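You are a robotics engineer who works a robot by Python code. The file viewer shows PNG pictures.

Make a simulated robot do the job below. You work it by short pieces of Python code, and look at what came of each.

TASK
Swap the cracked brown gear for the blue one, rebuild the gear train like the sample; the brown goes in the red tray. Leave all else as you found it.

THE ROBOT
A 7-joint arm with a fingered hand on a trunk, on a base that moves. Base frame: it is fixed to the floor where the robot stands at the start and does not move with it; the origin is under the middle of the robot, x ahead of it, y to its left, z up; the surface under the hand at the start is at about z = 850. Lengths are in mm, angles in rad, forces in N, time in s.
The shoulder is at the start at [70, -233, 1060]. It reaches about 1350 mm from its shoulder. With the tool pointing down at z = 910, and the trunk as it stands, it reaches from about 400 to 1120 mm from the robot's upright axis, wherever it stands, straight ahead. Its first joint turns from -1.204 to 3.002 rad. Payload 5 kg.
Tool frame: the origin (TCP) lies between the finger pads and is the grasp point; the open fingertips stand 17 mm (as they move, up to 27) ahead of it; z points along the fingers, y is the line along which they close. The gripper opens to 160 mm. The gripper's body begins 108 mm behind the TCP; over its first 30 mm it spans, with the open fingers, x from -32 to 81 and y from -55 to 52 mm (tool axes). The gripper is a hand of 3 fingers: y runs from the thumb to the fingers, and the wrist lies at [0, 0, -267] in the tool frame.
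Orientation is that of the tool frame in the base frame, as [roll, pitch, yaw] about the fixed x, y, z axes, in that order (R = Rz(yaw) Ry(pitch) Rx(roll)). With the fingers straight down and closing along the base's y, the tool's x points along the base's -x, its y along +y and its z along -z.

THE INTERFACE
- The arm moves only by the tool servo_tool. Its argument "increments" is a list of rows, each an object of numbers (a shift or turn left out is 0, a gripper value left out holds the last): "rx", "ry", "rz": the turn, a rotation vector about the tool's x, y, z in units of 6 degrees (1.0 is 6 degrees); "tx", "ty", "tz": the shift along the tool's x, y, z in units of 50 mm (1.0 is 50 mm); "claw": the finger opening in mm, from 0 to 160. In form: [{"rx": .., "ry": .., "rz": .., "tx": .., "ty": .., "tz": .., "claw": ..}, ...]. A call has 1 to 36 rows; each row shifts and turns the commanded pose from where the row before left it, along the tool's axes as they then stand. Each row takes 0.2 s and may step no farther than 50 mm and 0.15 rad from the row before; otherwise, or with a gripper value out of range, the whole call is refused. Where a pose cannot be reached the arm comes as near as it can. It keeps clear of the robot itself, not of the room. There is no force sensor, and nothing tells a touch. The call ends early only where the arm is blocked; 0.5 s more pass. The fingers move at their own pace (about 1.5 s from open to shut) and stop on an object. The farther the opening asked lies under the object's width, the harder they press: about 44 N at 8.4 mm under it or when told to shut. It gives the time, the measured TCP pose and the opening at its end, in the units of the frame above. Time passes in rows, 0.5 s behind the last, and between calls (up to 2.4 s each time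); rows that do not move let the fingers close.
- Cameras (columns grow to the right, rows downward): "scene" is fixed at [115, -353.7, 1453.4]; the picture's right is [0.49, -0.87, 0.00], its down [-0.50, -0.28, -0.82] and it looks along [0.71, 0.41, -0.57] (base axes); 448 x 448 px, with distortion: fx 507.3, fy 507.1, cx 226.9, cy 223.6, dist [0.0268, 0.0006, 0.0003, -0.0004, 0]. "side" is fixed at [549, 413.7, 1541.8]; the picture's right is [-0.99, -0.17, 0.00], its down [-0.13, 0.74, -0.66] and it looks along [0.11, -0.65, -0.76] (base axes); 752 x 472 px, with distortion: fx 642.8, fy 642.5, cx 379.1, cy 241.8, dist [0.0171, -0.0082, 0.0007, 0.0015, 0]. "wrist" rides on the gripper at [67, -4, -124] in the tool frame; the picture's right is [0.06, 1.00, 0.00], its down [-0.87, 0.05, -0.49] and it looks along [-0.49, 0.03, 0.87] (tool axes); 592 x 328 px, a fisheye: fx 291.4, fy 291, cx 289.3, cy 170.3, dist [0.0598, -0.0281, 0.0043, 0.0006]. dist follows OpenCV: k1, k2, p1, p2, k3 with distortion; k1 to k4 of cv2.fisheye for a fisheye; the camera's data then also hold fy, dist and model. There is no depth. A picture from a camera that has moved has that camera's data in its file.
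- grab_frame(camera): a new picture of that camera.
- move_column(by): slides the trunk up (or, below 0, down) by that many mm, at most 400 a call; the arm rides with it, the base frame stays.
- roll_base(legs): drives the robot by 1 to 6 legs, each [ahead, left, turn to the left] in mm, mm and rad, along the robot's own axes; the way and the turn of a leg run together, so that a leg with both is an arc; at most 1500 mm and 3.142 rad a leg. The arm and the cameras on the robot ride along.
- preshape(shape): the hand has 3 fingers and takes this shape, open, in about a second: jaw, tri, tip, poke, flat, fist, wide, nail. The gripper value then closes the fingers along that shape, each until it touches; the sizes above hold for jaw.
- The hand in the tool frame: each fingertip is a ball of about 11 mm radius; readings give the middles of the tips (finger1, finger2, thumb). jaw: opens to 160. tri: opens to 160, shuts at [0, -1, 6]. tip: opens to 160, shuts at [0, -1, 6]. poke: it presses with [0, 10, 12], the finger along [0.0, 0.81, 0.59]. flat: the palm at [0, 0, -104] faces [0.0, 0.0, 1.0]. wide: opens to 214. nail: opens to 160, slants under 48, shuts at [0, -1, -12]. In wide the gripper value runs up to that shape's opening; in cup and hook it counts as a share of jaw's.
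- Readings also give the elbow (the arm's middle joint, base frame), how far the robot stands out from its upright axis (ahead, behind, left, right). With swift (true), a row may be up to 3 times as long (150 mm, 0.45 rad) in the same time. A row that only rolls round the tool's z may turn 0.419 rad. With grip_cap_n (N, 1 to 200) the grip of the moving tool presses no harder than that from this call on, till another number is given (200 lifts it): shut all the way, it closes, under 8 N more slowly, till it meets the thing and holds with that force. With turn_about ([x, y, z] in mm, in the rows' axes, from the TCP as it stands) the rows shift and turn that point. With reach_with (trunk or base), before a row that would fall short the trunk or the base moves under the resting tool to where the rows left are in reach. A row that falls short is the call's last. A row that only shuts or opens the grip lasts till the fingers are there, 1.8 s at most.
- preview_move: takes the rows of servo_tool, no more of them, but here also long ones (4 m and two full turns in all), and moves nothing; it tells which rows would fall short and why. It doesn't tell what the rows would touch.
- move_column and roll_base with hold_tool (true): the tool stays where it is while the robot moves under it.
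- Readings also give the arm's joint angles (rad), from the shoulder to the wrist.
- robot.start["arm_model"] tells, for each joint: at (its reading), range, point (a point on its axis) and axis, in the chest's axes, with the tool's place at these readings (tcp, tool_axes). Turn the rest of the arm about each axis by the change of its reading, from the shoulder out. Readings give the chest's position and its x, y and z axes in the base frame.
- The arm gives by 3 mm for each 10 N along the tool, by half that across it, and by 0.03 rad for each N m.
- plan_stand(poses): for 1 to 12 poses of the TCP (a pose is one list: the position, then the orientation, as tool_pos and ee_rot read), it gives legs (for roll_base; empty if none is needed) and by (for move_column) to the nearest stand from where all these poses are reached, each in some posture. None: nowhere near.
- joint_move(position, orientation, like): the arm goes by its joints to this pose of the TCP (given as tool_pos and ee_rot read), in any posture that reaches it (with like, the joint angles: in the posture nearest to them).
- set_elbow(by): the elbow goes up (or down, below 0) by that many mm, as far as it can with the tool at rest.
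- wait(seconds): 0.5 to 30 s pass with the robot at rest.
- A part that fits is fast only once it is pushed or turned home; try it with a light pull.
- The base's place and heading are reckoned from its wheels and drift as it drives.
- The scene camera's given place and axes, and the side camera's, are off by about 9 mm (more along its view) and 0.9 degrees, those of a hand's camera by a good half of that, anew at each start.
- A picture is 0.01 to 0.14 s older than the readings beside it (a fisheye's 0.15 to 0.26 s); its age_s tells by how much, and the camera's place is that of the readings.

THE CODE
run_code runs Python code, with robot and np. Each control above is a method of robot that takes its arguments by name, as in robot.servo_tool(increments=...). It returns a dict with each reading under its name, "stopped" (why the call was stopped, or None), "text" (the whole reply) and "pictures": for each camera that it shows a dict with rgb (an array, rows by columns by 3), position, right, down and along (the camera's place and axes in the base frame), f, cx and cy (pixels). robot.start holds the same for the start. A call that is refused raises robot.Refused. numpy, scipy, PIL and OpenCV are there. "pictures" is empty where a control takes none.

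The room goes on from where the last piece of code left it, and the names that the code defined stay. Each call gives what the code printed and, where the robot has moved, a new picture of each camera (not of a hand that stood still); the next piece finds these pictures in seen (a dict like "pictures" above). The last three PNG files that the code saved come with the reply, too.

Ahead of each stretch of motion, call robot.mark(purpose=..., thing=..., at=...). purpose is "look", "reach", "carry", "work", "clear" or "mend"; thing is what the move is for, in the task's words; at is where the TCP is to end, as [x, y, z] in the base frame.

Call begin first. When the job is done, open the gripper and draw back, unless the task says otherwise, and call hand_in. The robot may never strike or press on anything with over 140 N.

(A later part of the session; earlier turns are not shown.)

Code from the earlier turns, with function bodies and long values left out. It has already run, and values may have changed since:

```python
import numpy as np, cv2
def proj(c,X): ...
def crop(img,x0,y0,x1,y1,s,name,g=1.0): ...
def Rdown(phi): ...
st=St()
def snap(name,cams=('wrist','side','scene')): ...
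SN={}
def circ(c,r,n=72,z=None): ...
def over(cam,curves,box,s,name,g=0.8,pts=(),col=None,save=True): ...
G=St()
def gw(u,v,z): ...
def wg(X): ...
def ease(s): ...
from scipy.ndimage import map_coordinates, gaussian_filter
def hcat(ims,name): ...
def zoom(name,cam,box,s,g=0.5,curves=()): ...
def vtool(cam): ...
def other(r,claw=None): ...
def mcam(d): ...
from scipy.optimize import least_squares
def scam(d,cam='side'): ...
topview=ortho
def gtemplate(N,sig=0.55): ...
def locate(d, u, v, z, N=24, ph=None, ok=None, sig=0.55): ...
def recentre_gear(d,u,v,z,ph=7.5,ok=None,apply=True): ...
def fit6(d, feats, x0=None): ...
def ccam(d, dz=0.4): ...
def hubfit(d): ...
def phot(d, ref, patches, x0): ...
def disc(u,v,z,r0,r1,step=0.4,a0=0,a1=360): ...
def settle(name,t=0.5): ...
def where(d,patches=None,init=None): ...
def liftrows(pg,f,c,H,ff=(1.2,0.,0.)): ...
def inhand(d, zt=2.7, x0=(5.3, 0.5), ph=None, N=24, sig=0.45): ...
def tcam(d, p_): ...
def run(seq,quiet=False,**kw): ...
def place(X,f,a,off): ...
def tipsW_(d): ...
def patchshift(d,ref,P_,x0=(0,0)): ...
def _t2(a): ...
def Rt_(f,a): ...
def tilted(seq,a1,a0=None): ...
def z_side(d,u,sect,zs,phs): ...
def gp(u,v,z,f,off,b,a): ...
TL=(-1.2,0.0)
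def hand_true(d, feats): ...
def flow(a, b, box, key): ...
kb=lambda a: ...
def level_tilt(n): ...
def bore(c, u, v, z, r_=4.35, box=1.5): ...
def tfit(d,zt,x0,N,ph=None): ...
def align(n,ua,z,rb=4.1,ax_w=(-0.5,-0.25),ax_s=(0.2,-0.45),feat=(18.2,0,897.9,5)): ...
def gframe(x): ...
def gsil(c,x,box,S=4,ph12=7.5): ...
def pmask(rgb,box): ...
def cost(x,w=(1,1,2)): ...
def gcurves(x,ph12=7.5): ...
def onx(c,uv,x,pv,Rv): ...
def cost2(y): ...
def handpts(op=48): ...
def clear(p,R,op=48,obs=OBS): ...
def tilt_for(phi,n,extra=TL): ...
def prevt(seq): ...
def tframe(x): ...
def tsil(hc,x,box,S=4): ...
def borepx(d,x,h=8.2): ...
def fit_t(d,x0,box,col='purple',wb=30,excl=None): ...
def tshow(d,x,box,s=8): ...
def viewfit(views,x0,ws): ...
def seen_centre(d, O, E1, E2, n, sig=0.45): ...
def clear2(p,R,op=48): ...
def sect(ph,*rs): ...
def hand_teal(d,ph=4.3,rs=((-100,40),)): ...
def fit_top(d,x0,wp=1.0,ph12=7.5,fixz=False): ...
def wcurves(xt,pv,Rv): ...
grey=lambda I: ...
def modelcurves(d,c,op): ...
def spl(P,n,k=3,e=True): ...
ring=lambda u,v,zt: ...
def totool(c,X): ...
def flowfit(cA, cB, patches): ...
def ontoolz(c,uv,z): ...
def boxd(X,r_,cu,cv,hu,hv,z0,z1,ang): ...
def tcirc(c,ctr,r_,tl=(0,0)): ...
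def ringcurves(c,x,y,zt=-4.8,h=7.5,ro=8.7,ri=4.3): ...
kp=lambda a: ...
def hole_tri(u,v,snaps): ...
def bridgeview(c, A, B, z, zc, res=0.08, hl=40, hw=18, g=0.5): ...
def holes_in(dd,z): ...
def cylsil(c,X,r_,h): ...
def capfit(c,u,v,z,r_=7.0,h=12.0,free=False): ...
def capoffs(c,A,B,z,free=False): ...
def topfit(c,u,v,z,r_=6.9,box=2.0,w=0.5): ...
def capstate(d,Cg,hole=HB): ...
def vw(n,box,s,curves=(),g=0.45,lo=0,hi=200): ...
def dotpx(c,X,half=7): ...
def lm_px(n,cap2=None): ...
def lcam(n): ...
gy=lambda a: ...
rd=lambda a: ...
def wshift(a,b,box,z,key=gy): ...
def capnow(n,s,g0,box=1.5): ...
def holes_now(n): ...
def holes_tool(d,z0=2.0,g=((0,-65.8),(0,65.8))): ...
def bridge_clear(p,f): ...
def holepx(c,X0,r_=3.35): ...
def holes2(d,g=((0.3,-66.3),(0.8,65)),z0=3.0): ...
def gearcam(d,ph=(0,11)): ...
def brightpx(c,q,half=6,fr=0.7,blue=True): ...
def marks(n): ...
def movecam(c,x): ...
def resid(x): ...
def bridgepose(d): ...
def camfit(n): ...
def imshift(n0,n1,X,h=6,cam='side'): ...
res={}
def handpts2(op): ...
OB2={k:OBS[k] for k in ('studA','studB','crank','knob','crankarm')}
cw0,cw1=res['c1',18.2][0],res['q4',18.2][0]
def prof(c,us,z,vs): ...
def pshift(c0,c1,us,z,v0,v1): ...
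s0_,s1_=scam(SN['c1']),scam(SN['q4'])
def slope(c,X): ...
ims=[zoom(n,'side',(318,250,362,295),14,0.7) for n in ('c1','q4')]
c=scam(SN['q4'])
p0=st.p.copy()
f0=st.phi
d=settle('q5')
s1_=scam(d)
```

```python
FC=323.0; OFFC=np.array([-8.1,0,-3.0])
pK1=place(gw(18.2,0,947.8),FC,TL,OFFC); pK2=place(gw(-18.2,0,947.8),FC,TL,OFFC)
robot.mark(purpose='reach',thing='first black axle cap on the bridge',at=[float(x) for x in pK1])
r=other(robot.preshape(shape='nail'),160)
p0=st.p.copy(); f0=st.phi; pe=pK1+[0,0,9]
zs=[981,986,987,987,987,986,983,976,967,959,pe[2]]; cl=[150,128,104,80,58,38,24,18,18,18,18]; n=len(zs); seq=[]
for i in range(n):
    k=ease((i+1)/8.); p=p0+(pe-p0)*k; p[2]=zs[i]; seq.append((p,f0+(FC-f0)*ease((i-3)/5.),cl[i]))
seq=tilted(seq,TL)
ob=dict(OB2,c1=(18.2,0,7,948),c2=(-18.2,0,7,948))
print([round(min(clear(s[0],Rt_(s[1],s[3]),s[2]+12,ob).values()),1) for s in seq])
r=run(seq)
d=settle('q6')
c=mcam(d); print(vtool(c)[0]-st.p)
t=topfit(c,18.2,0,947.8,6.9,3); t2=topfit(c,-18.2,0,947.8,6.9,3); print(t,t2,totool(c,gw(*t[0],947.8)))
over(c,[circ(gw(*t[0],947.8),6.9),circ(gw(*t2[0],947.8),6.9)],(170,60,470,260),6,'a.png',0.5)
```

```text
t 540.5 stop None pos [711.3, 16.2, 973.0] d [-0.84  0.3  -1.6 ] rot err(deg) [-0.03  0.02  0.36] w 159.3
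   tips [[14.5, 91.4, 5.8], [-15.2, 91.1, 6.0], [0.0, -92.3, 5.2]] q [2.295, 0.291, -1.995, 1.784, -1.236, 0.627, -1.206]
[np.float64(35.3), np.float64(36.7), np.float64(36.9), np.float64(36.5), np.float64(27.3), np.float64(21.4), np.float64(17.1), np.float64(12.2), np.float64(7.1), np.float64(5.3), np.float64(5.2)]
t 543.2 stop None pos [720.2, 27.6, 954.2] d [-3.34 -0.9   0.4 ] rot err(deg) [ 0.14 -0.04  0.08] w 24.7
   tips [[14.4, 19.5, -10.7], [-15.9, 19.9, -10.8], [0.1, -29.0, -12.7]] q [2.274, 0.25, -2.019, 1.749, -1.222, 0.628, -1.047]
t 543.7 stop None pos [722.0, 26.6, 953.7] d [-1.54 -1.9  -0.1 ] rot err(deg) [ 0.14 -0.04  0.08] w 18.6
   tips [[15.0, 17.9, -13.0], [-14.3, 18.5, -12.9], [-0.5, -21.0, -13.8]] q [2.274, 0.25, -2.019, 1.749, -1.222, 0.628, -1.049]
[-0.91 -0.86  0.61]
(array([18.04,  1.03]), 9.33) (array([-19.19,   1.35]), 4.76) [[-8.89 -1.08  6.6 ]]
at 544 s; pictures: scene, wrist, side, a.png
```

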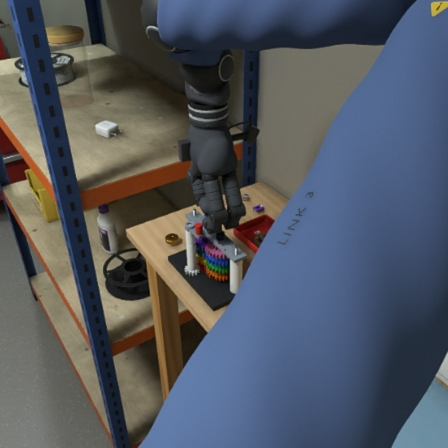

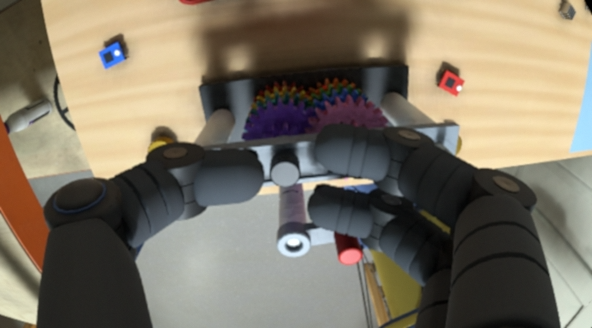

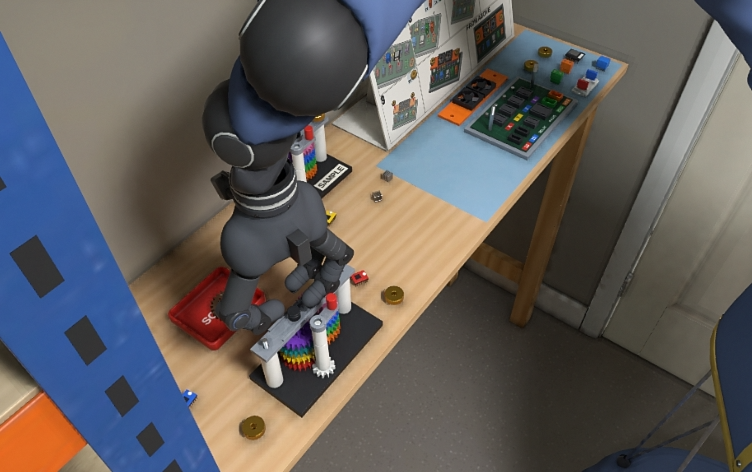

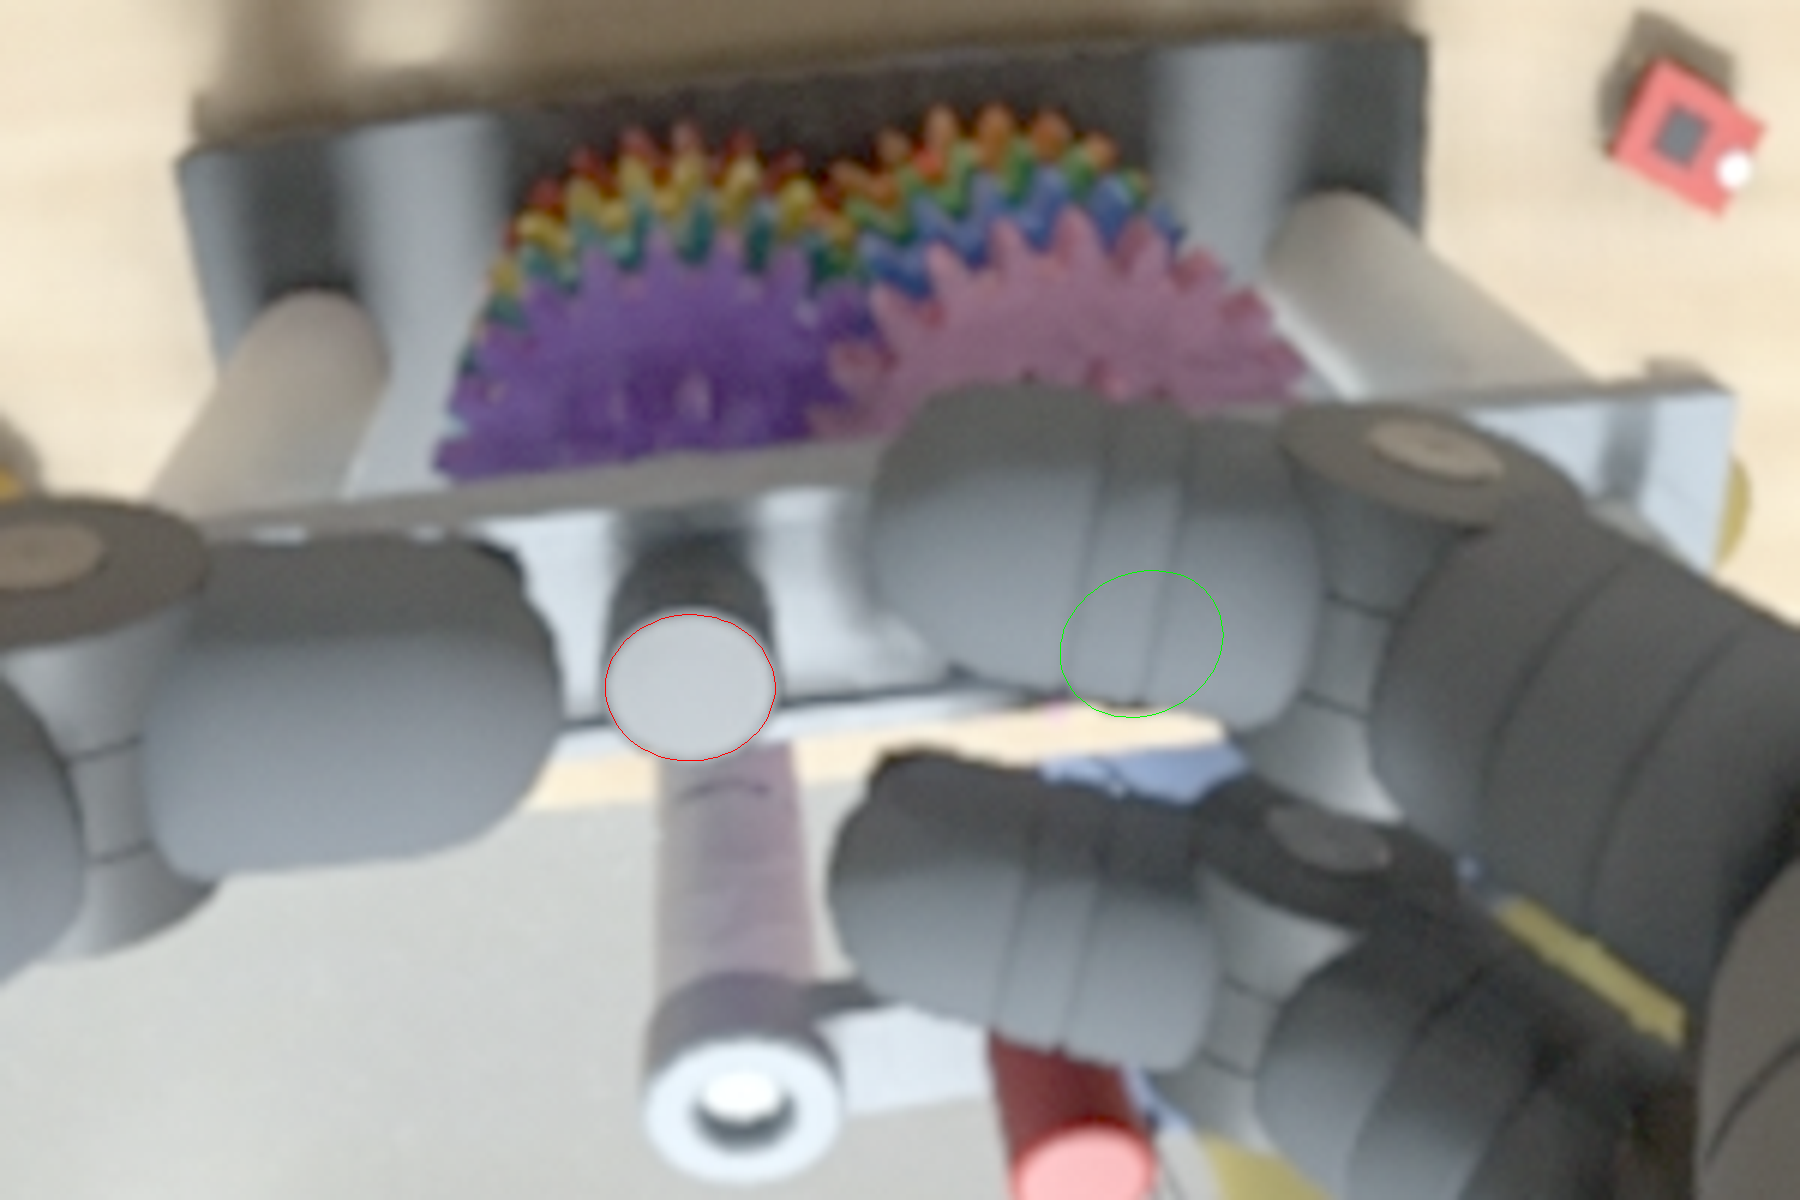

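```python
Rk=Rdown(st.phi); p0=st.p.copy(); dv=Rk@np.array([-1.1,0,0])
r=run([(p0+dv*k+[0,0,-z],FC,None) for k,z in ((0.8,3),(1,7),(1,9.6))],quiet=True)
r=run([(st.p,FC,0)],grip_cap_n=16)
d=snap('q7'); pg=st.p.copy()
print(imshift('c1','q7',gw(18.2,0,944),6))
i1=zoom('q7','wrist',(235,110,355,230),7,0.5); i2=zoom('q7','side',(270,280,330,340),14,0.6)
hcat([i1,i2],'a.png')
```

```text
t 546.4 stop None pos [719.9, 28.9, 944.8] d [-2.74 -0.3   0.6 ] rot err(deg) [ 0.14 -0.04  0.08] w 1.7
   tips [[15.4, 5.4, -14.4], [-14.9, 13.7, -11.2], [-0.5, -15.7, -13.6]] q [2.262, 0.25, -2.019, 1.756, -1.215, 0.614, -1.04]
(array([ 1.04, -0.27,  0.3 , 32.85]), np.float64(5.1))
at 546 s; pictures: scene, wrist, side, a.png
```

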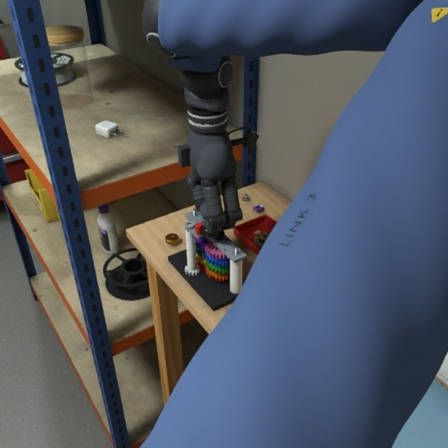

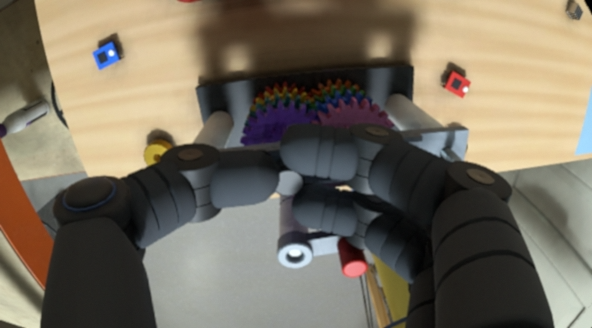

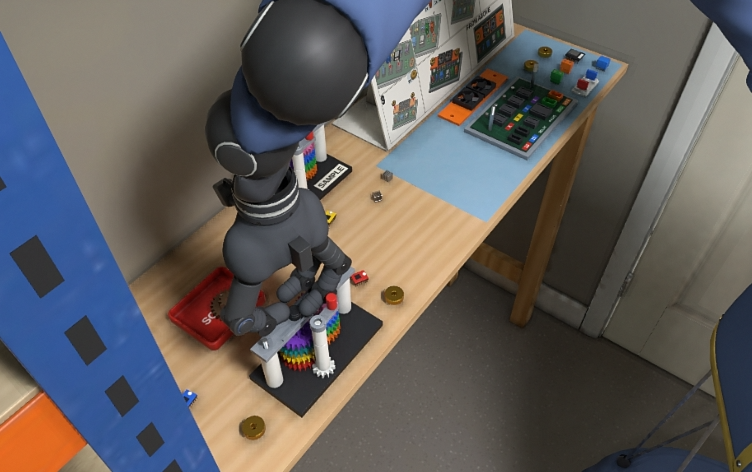

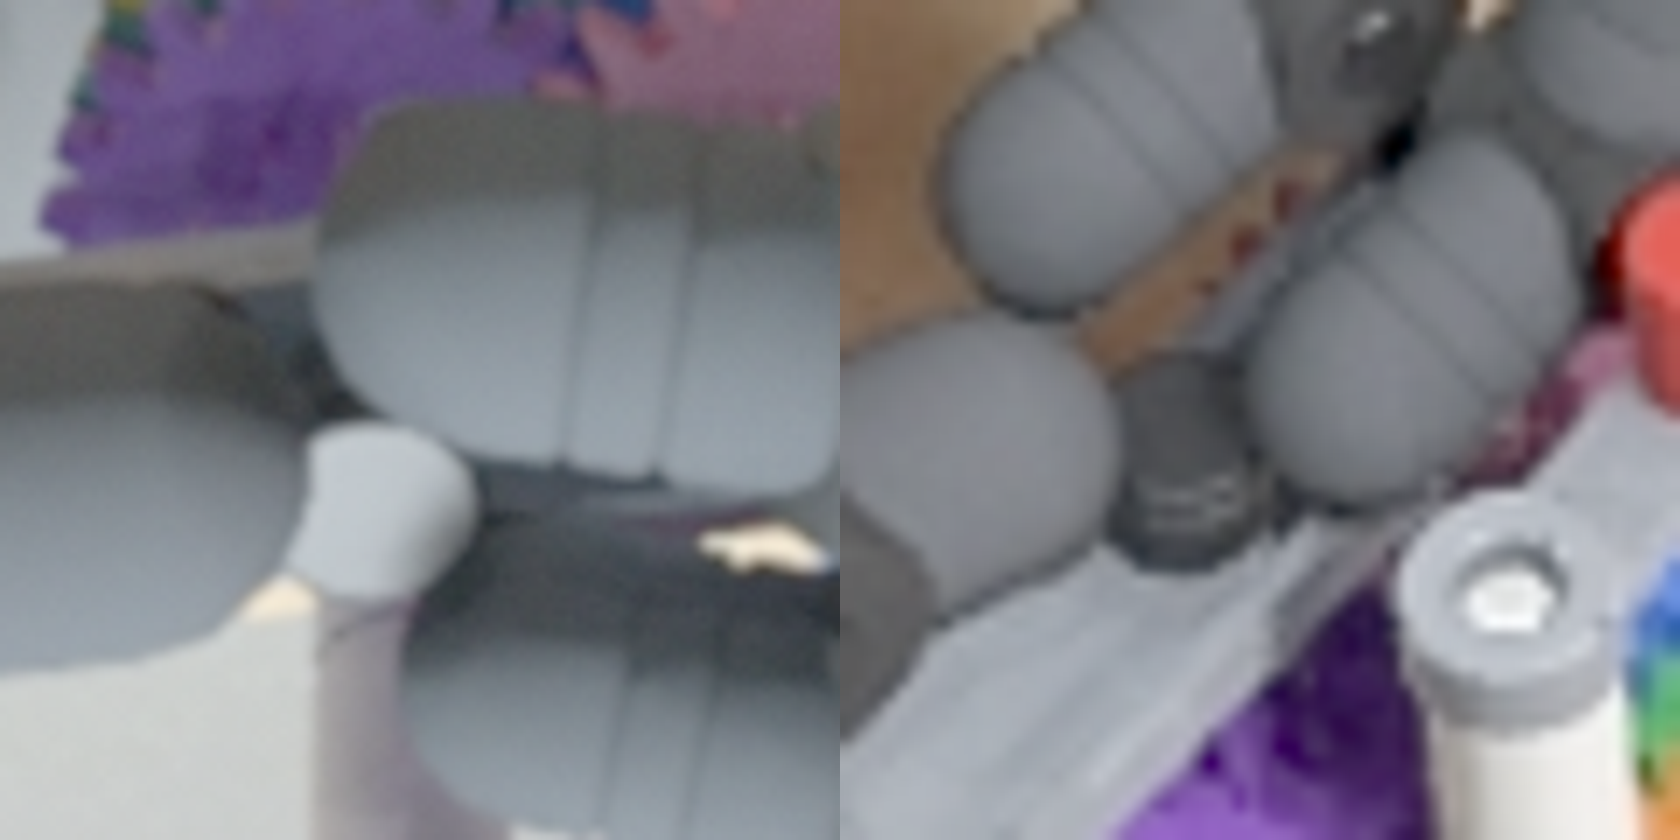

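```python
def capedge(n,u):
    # height of the cap's lower front edge (side camera), relative measure
    c=scam(SN[n]); I=c['rgb'].astype(float).sum(2); toC=c['position']-gw(u,0,940); toC[2]=0; toC/=np.linalg.norm(toC); sd=np.cross(toC,[0,0,1])
    zs=np.arange(928,944,0.05); pr=[]
    for k in np.linspace(-2,2,5):
        q=proj(c,np.array([gw(u,0,z)+toC*np.sqrt(49-k*k)+sd*k for z in zs])); pr.append(map_coordinates(I,[q[:,1],q[:,0]],order=3))
    p=np.mean(pr,0); g=-gaussian_filter(p,10,order=1); return round(zs[g.argmax()],2)
print([(n,capedge(n,18.2),capedge(n,-18.2)) for n in ('s0','c1','q4','q5','q6','q7')])
robot.mark(purpose='work',thing='first black axle cap (press it home)',at=[float(x) for x in pg-[0,0,1]])
r=run([(pg-[0,0,z],FC,None) for z in (1.5,3.5,5.5,6.5)])
d=snap('q8'); print(capedge('q8',18.2),vtool(mcam(d))[0]-st.p)
i1=zoom('q8','wrist',(235,110,355,230),7,0.5); i2=zoom('q8','side',(270,280,330,340),14,0.6)
hcat([i1,i2],'a.png')
```

```text
[('s0', np.float64(936.7), np.float64(936.75)), ('c1', np.float64(936.6), np.float64(936.65)), ('q4', np.float64(937.9), np.float64(938.5)), ('q5', np.float64(937.85), np.float64(938.55)), ('q6', np.float64(937.9), np.float64(928.55)), ('q7', np.float64(938.75), np.float64(943.95))]
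t 547.4 stop None pos [721.3, 29.0, 941.6] d [-1.34 -0.2   3.9 ] rot err(deg) [0.26 0.02 0.08] w 1.3
   tips [[14.7, 2.9, -15.1], [-14.9, 13.7, -11.2], [-0.5, -15.7, -13.6]] q [2.257, 0.251, -2.019, 1.756, -1.213, 0.611, -1.038]
936.95 [-1.04  0.86  4.26]
at 547 s; pictures: scene, wrist, side, a.png
```

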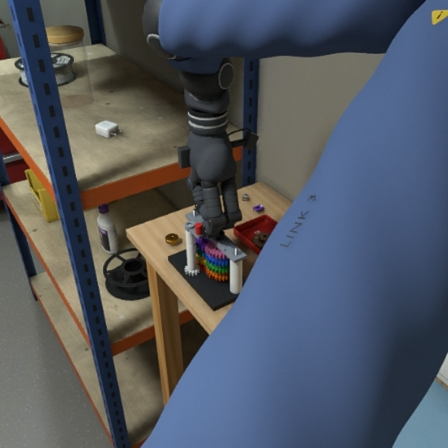

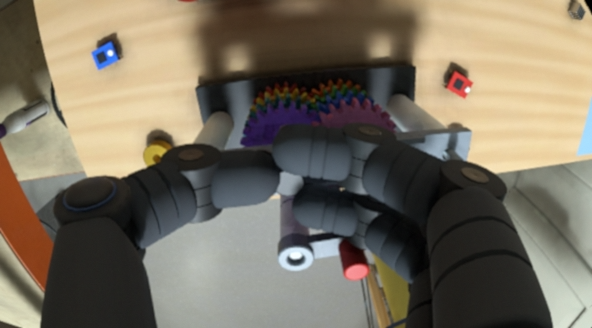

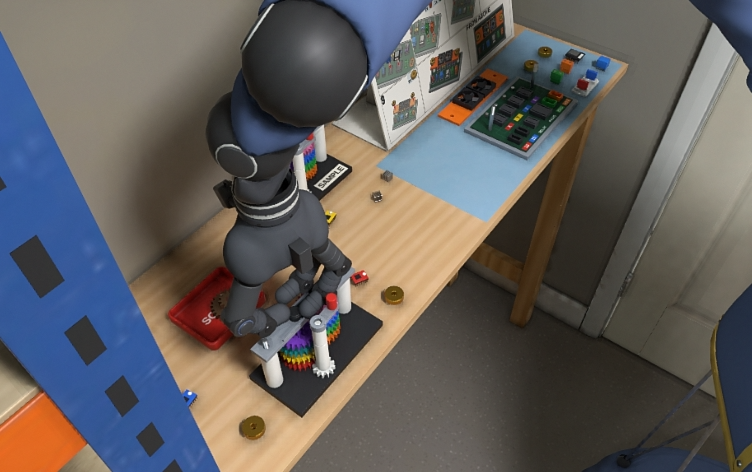

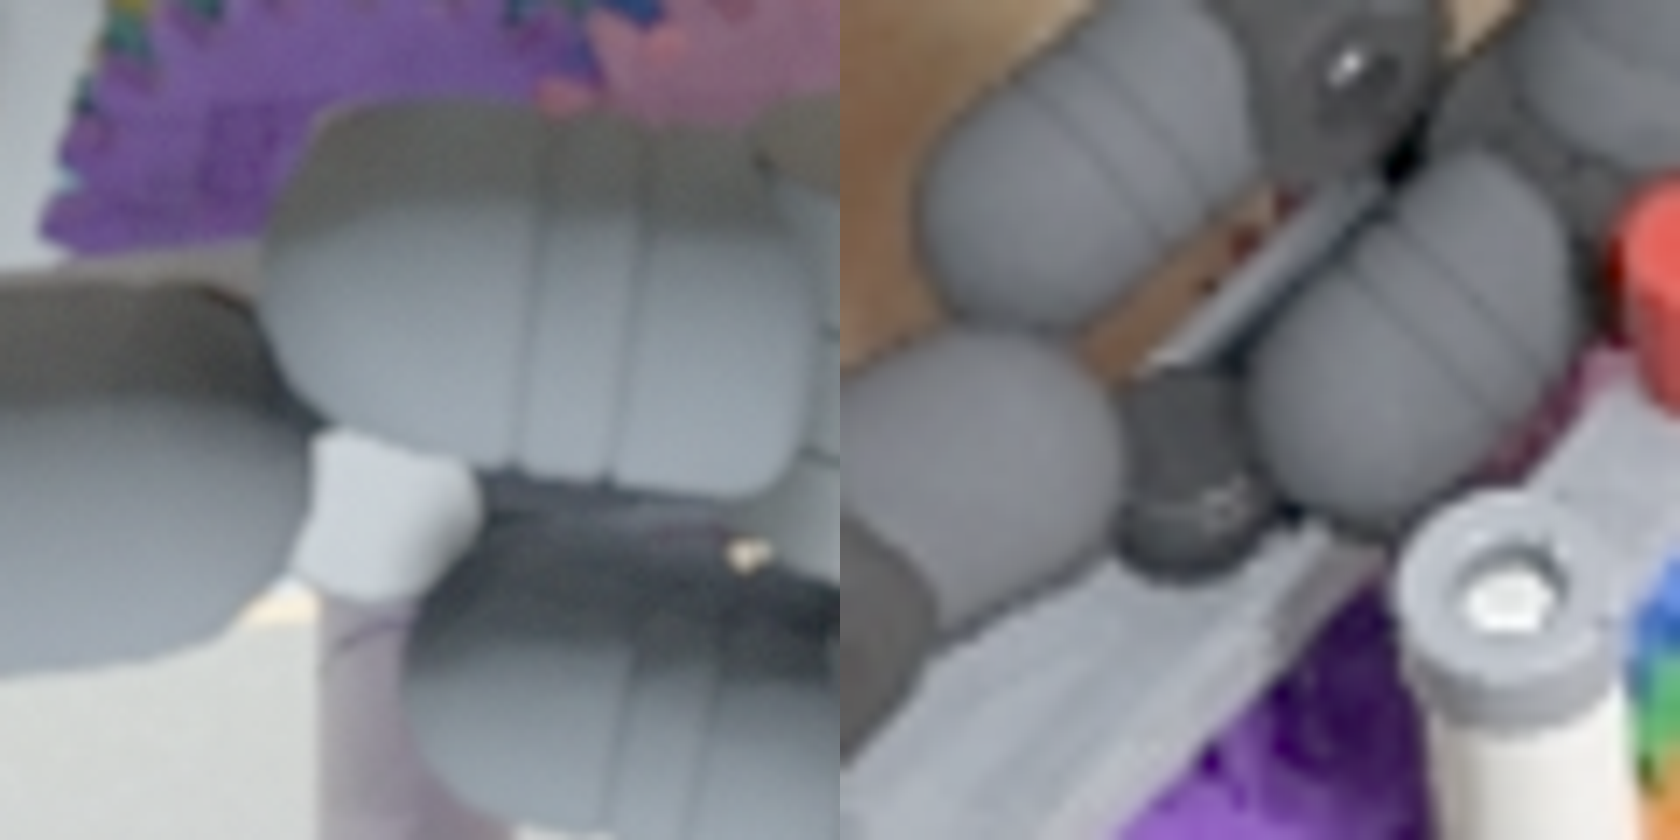

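```python
r=run([(pg-[0,0,z],FC,None) for z in (8.5,10.5)])
d=snap('q9'); print(capedge('q9',18.2),vtool(mcam(d))[0]-st.p)
zc=r['tool_pos'][2]
r=run([(pg-[0,0,z],FC,None) for z in (8,5,3.5)],quiet=True)
r=run([(pg-[0,0,z],FC,0) for z in (3.5,2.0,0.5)],grip_cap_n=3)
d=snap('r0'); print(capedge('r0',18.2),vtool(mcam(d))[0]-st.p)
hcat([zoom(n,'side',(275,290,320,335),14,0.6) for n in ('c1','q9','r0')],'a.png')
```

```text
t 548.2 stop None pos [720.4, 29.1, 940.6] d [-2.24 -0.1   6.9 ] rot err(deg) [0.33 0.11 0.13] w 2.9
   tips [[14.7, 2.9, -15.1], [-14.9, 13.7, -11.2], [0.0, -15.1, -13.9]] q [2.253, 0.25, -2.019, 1.754, -1.211, 0.609, -1.038]
937.0 [-0.07  1.24  6.37]
t 550.5 stop None pos [720.7, 28.4, 942.6] d [-1.94 -0.8  -1.1 ] rot err(deg) [ 0.03 -0.09  0.13] w 1.7
   tips [[14.7, 6.9, -13.0], [-15.4, 11.5, -9.8], [-0.4, -16.2, -12.0]] q [2.258, 0.251, -2.018, 1.758, -1.216, 0.611, -1.04]
937.15 [ 0.03 -0.15 -0.14]
at 550 s; pictures: scene, wrist, side, a.png
```

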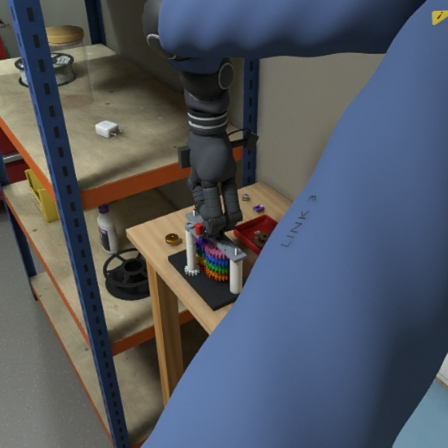

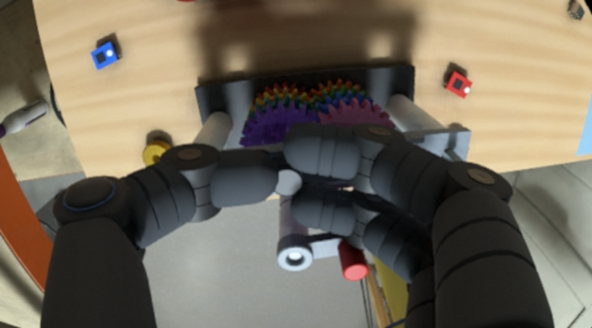

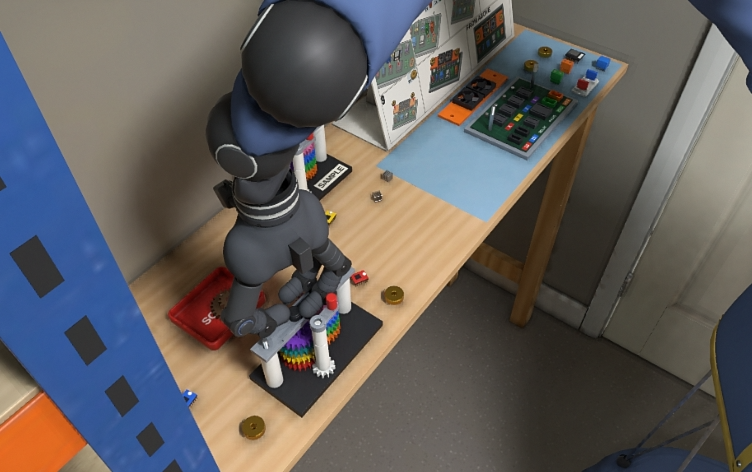

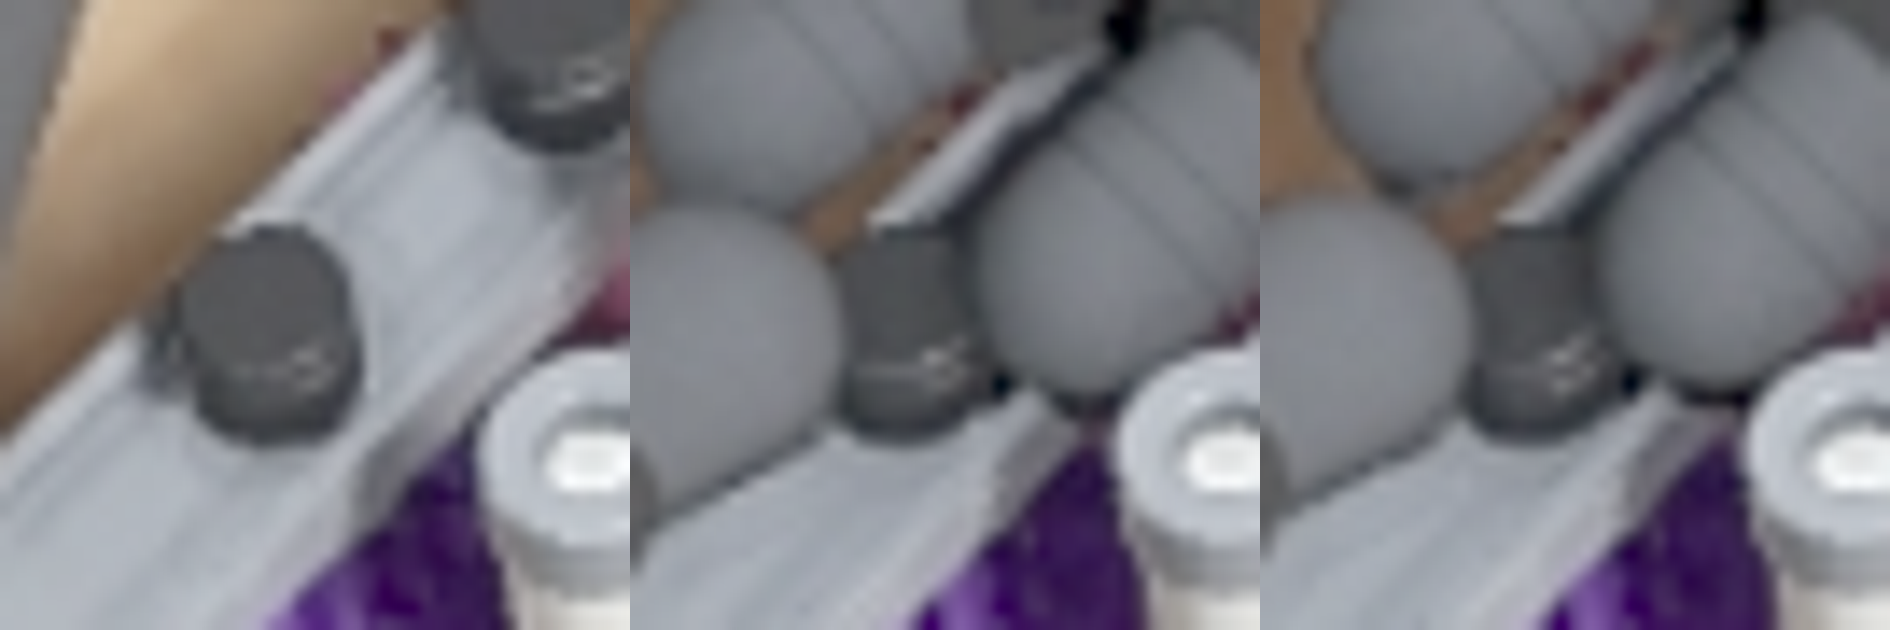

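```python
robot.mark(purpose='work',thing='first black axle cap (light pull to check the fit)',at=[float(x) for x in pg+[0,0,2.5]])
r=run([(pg+[0,0,z],FC,None) for z in (1.0,2.5)])
d=snap('r1'); print(capedge('r1',18.2),vtool(mcam(d))[0]-st.p)
hcat([zoom(n,'side',(275,290,320,335),14,0.6) for n in ('c1','r0','r1')],'a.png')
```

```text
t 551.3 stop None pos [720.3, 28.3, 944.6] d [-2.34 -0.9  -2.1 ] rot err(deg) [ 0.03 -0.09  0.13] w 2.0
   tips [[14.9, 8.2, -13.2], [-15.4, 11.5, -9.8], [-0.4, -16.2, -12.0]] q [2.262, 0.251, -2.016, 1.756, -1.22, 0.613, -1.04]
936.75 [-1.03 -0.14 -1.17]
at 551 s; pictures: scene, wrist, side, a.png
```

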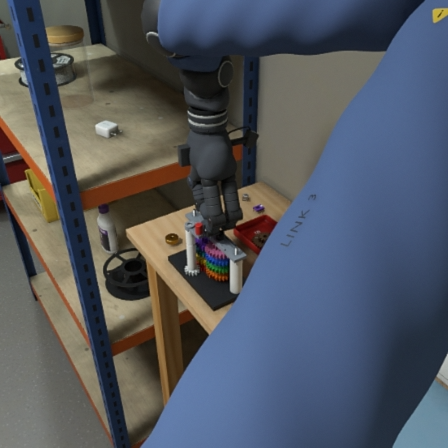

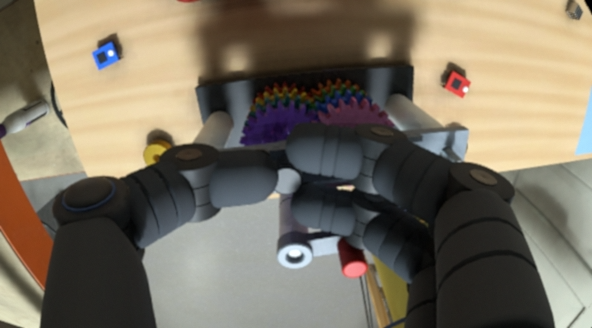

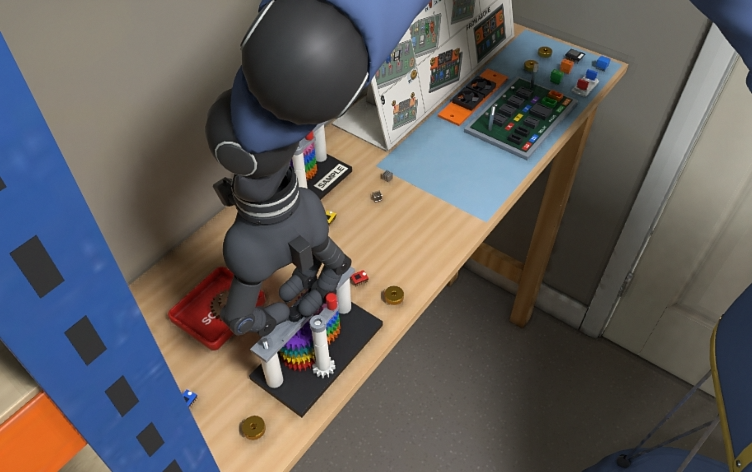

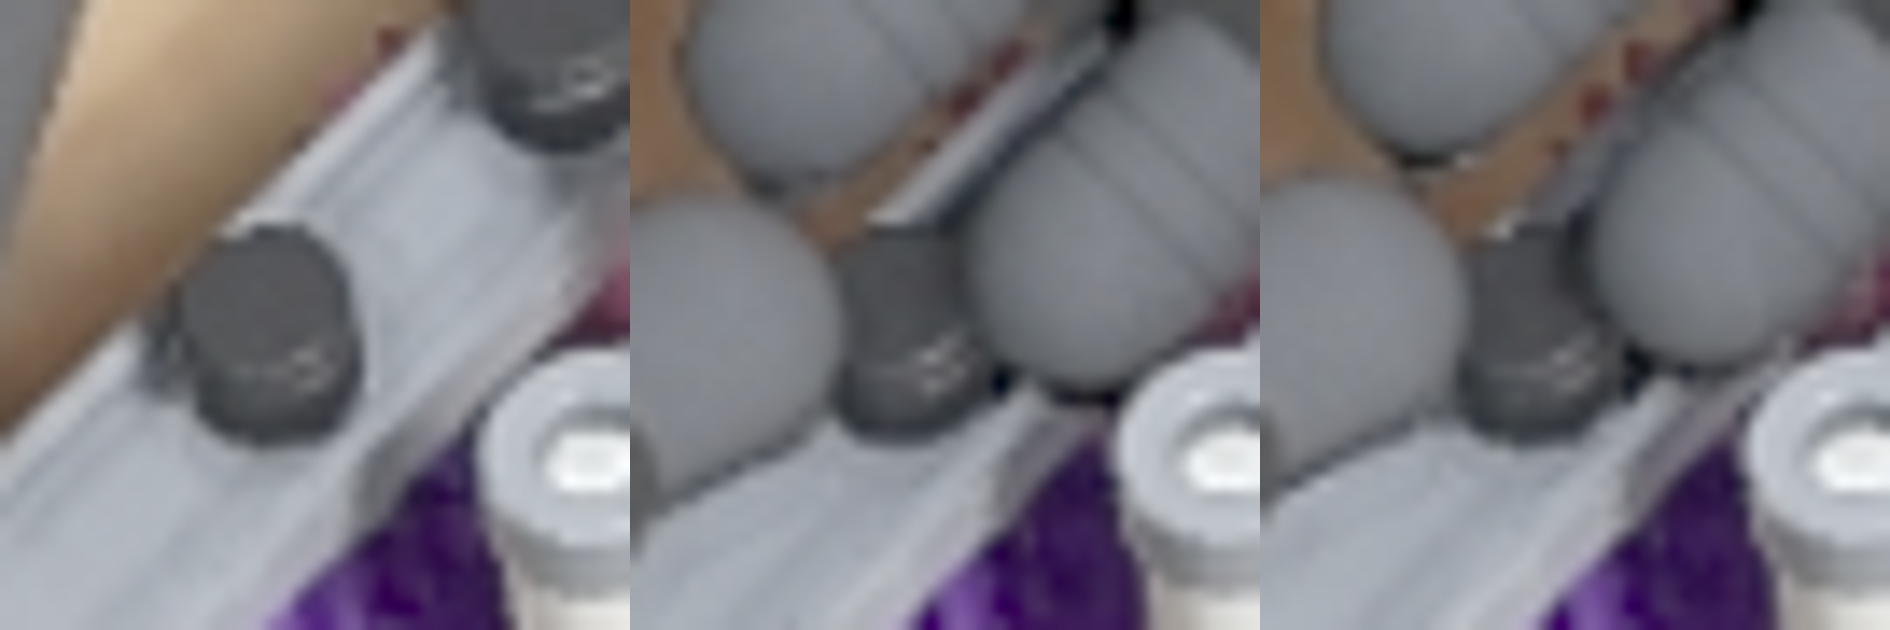

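```python
robot.mark(purpose='clear',thing='first black axle cap',at=[float(x) for x in pg+[0,0,9]])
r=run([(pg+[0,0,2],FC,18)],grip_cap_n=200,quiet=True)
pg1=pg.copy(); pg2=pg1-36.6*G.u-0.1*G.v
robot.mark(purpose='reach',thing='second black axle cap on the bridge',at=[float(x) for x in pg2])
W=[(0,6.5),(0.05,10.5),(0.3,12),(0.65,12),(0.92,11),(1,9.6)]
seq=[(pg1+k*(pg2-pg1)+[0,0,z],FC,None) for k,z in W]
for s in seq:
    o=clear(s[0],Rt_(FC,TL),19,ob); k=min(o,key=o.get); print(k,round(o[k],1),round(o['knob'],1))
r=run(seq)
d=settle('r2')
c=mcam(d); print(vtool(c)[0]-st.p, capedge('r2',18.2),capedge('r2',-18.2))
t=topfit(c,-18.2,0,947.8,6.9,3); print(t,totool(c,gw(*t[0],947.8)))
over(c,[circ(gw(*t[0],947.8),6.9)],(170,60,470,260),6,'a.png',0.5)
```

```text
knob 3.5 3.5
knob 4.0 4.0
knob 6.6 6.6
c2 7.2 11.4
c2 8.4 17.9
c2 8.8 20.1
t 554.1 stop None pos [704.3, -6.2, 953.4] d [-1.94 -2.7  -0.4 ] rot err(deg) [ 0.06 -0.05  0.25] w 16.9
   tips [[14.5, 19.3, -12.2], [-14.4, 19.9, -9.7], [0.0, -22.4, -12.7]] q [2.29, 0.311, -2.025, 1.822, -1.22, 0.613, -1.042]
t 554.6 stop None pos [704.3, -6.2, 953.3] d [-1.94 -2.7  -0.5 ] rot err(deg) [ 0.06 -0.05  0.25] w 16.9
   tips [[14.5, 19.3, -12.2], [-14.4, 19.9, -9.7], [0.0, -22.4, -12.7]] q [2.29, 0.311, -2.025, 1.82, -1.22, 0.613, -1.042]
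[1.56 0.19 0.05] 936.75 937.9
(array([-16.21,   1.49]), 9.55) [[-10.07  -0.91   6.03]]
at 555 s; pictures: scene, wrist, side, a.png
```

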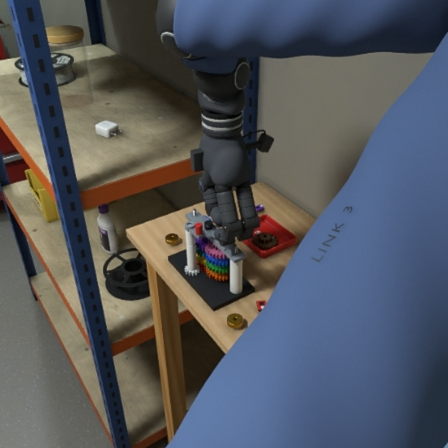

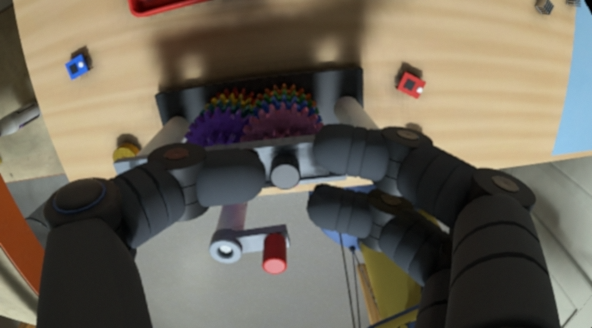

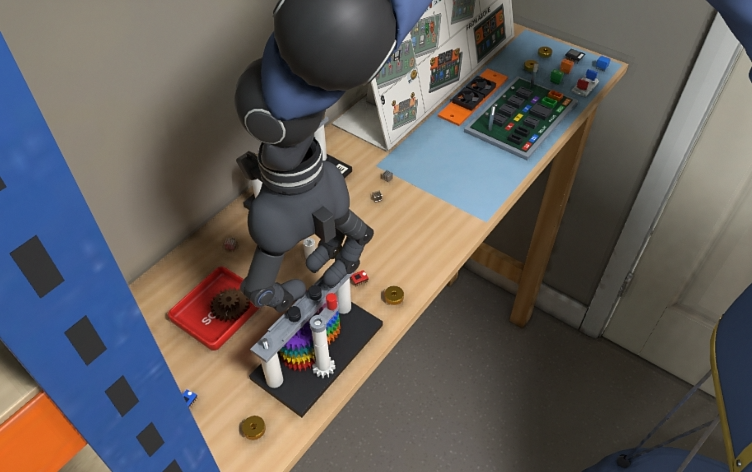

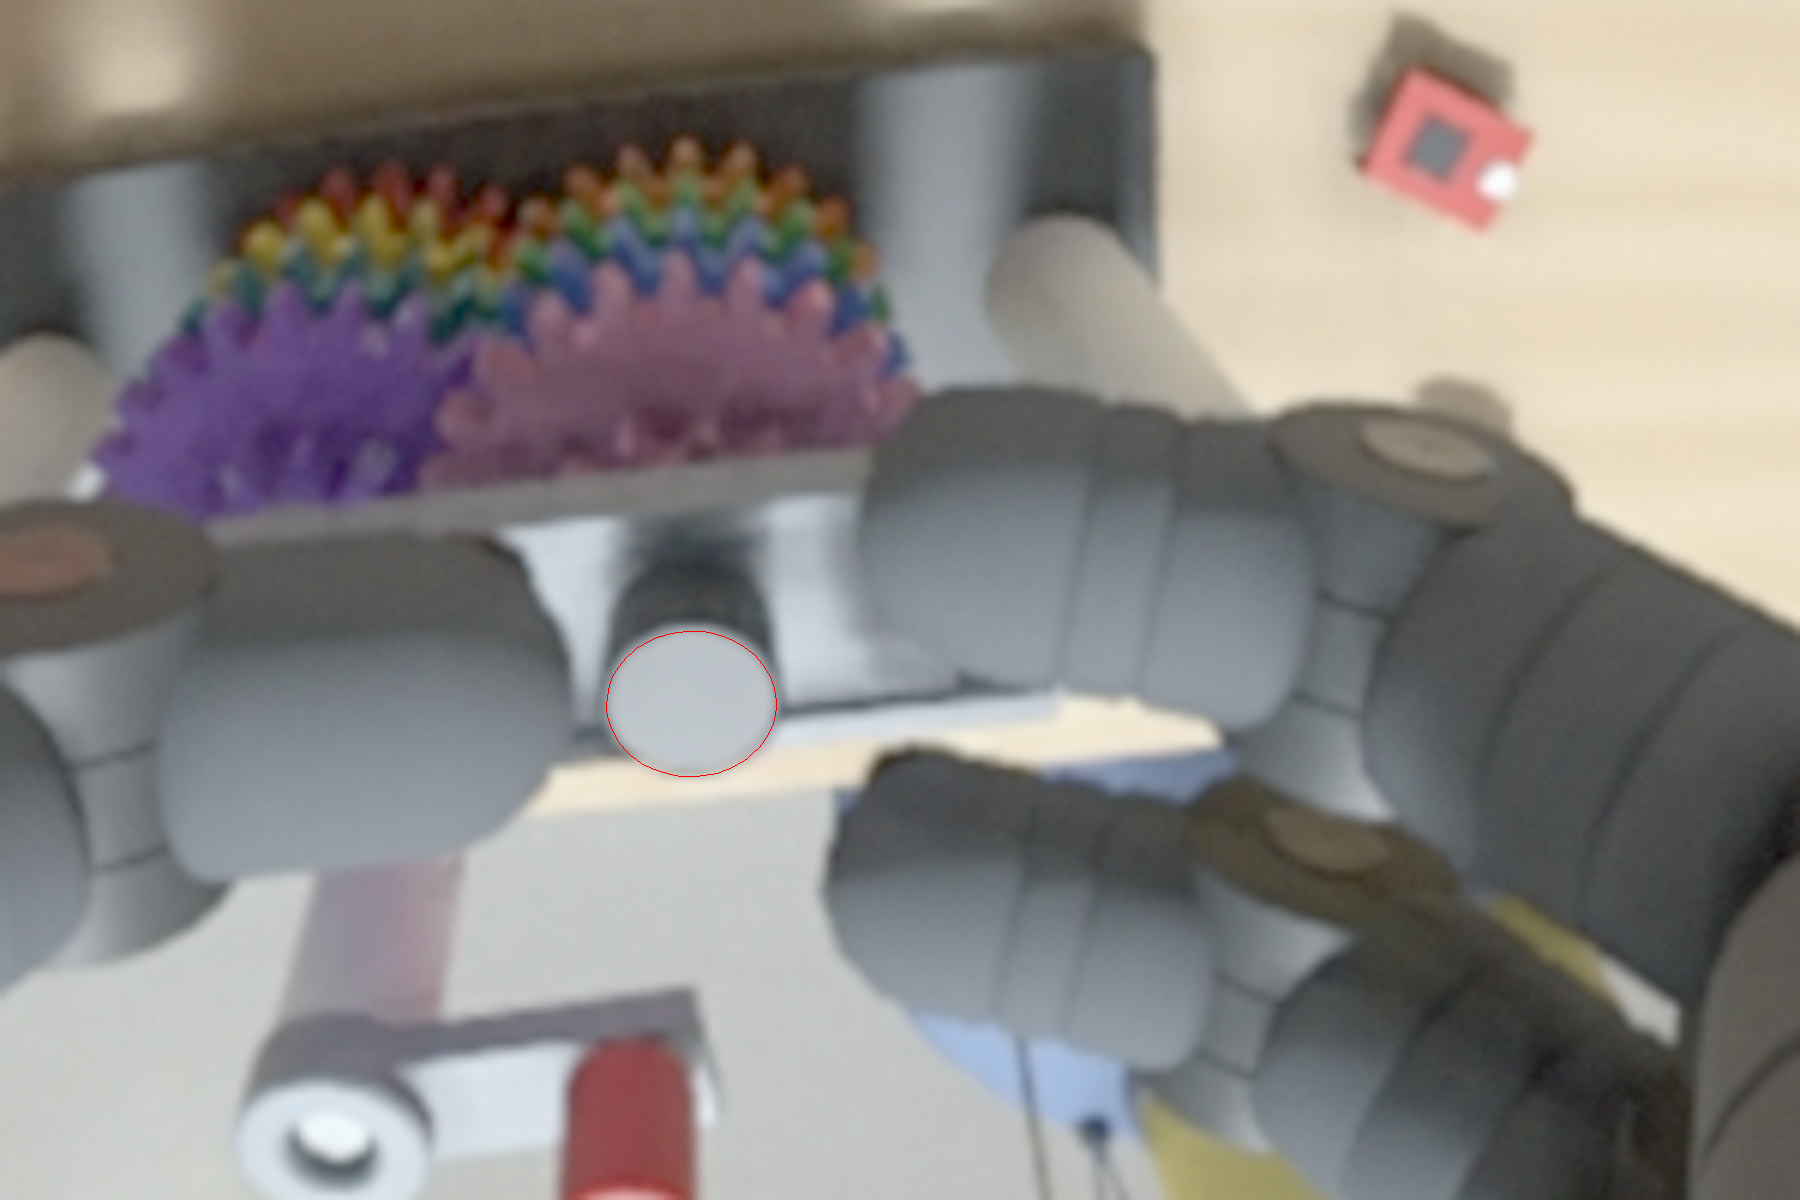

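```python
p0=st.p.copy(); dv=Rk@np.array([-2.1,0,0])
r=run([(p0+dv*k+[0,0,-z],FC,None) for k,z in ((0.8,3),(1,7),(1,9.6))],quiet=True)
r=run([(st.p,FC,0)],grip_cap_n=16); pg=st.p.copy()
T=np.array(r['fingertips'])
if T[1,1]>11 and T[2,1]<-13:
    robot.mark(purpose='work',thing='second black axle cap (press it home)',at=[float(x) for x in pg-[0,0,1]])
    r=run([(pg-[0,0,z],FC,None) for z in (1.5,4,7,9.5,10.5)])
d=snap('r3'); print(capedge('r3',-18.2),vtool(mcam(d))[0]-st.p)
i1=zoom('r3','wrist',(235,110,355,230),6,0.5)
hcat([i1]+[zoom(n,'side',(293,272,338,317),13,0.6) for n in ('c1','r3')],'a.png')
```

```text
t 557.0 stop None pos [704.1, -3.2, 944.6] d [-0.44 -1.    0.4 ] rot err(deg) [-0.03  0.02  0.08] w 4.3
   tips [[14.7, 6.8, -14.4], [-14.2, 13.7, -10.8], [0.0, -15.1, -14.2]] q [2.278, 0.311, -2.023, 1.827, -1.213, 0.599, -1.031]
t 558.3 stop None pos [705.9, -1.4, 942.4] d [1.36 0.8  8.7 ] rot err(deg) [ 0.69 -0.45 -0.1 ] w 3.1
   tips [[14.5, 3.4, -15.5], [-14.9, 15.4, -10.5], [-0.4, -13.4, -14.2]] q [2.271, 0.318, -2.019, 1.831, -1.206, 0.586, -1.025]
936.95 [1.9  1.34 9.04]
at 558 s; pictures: scene, wrist, side, a.png
```

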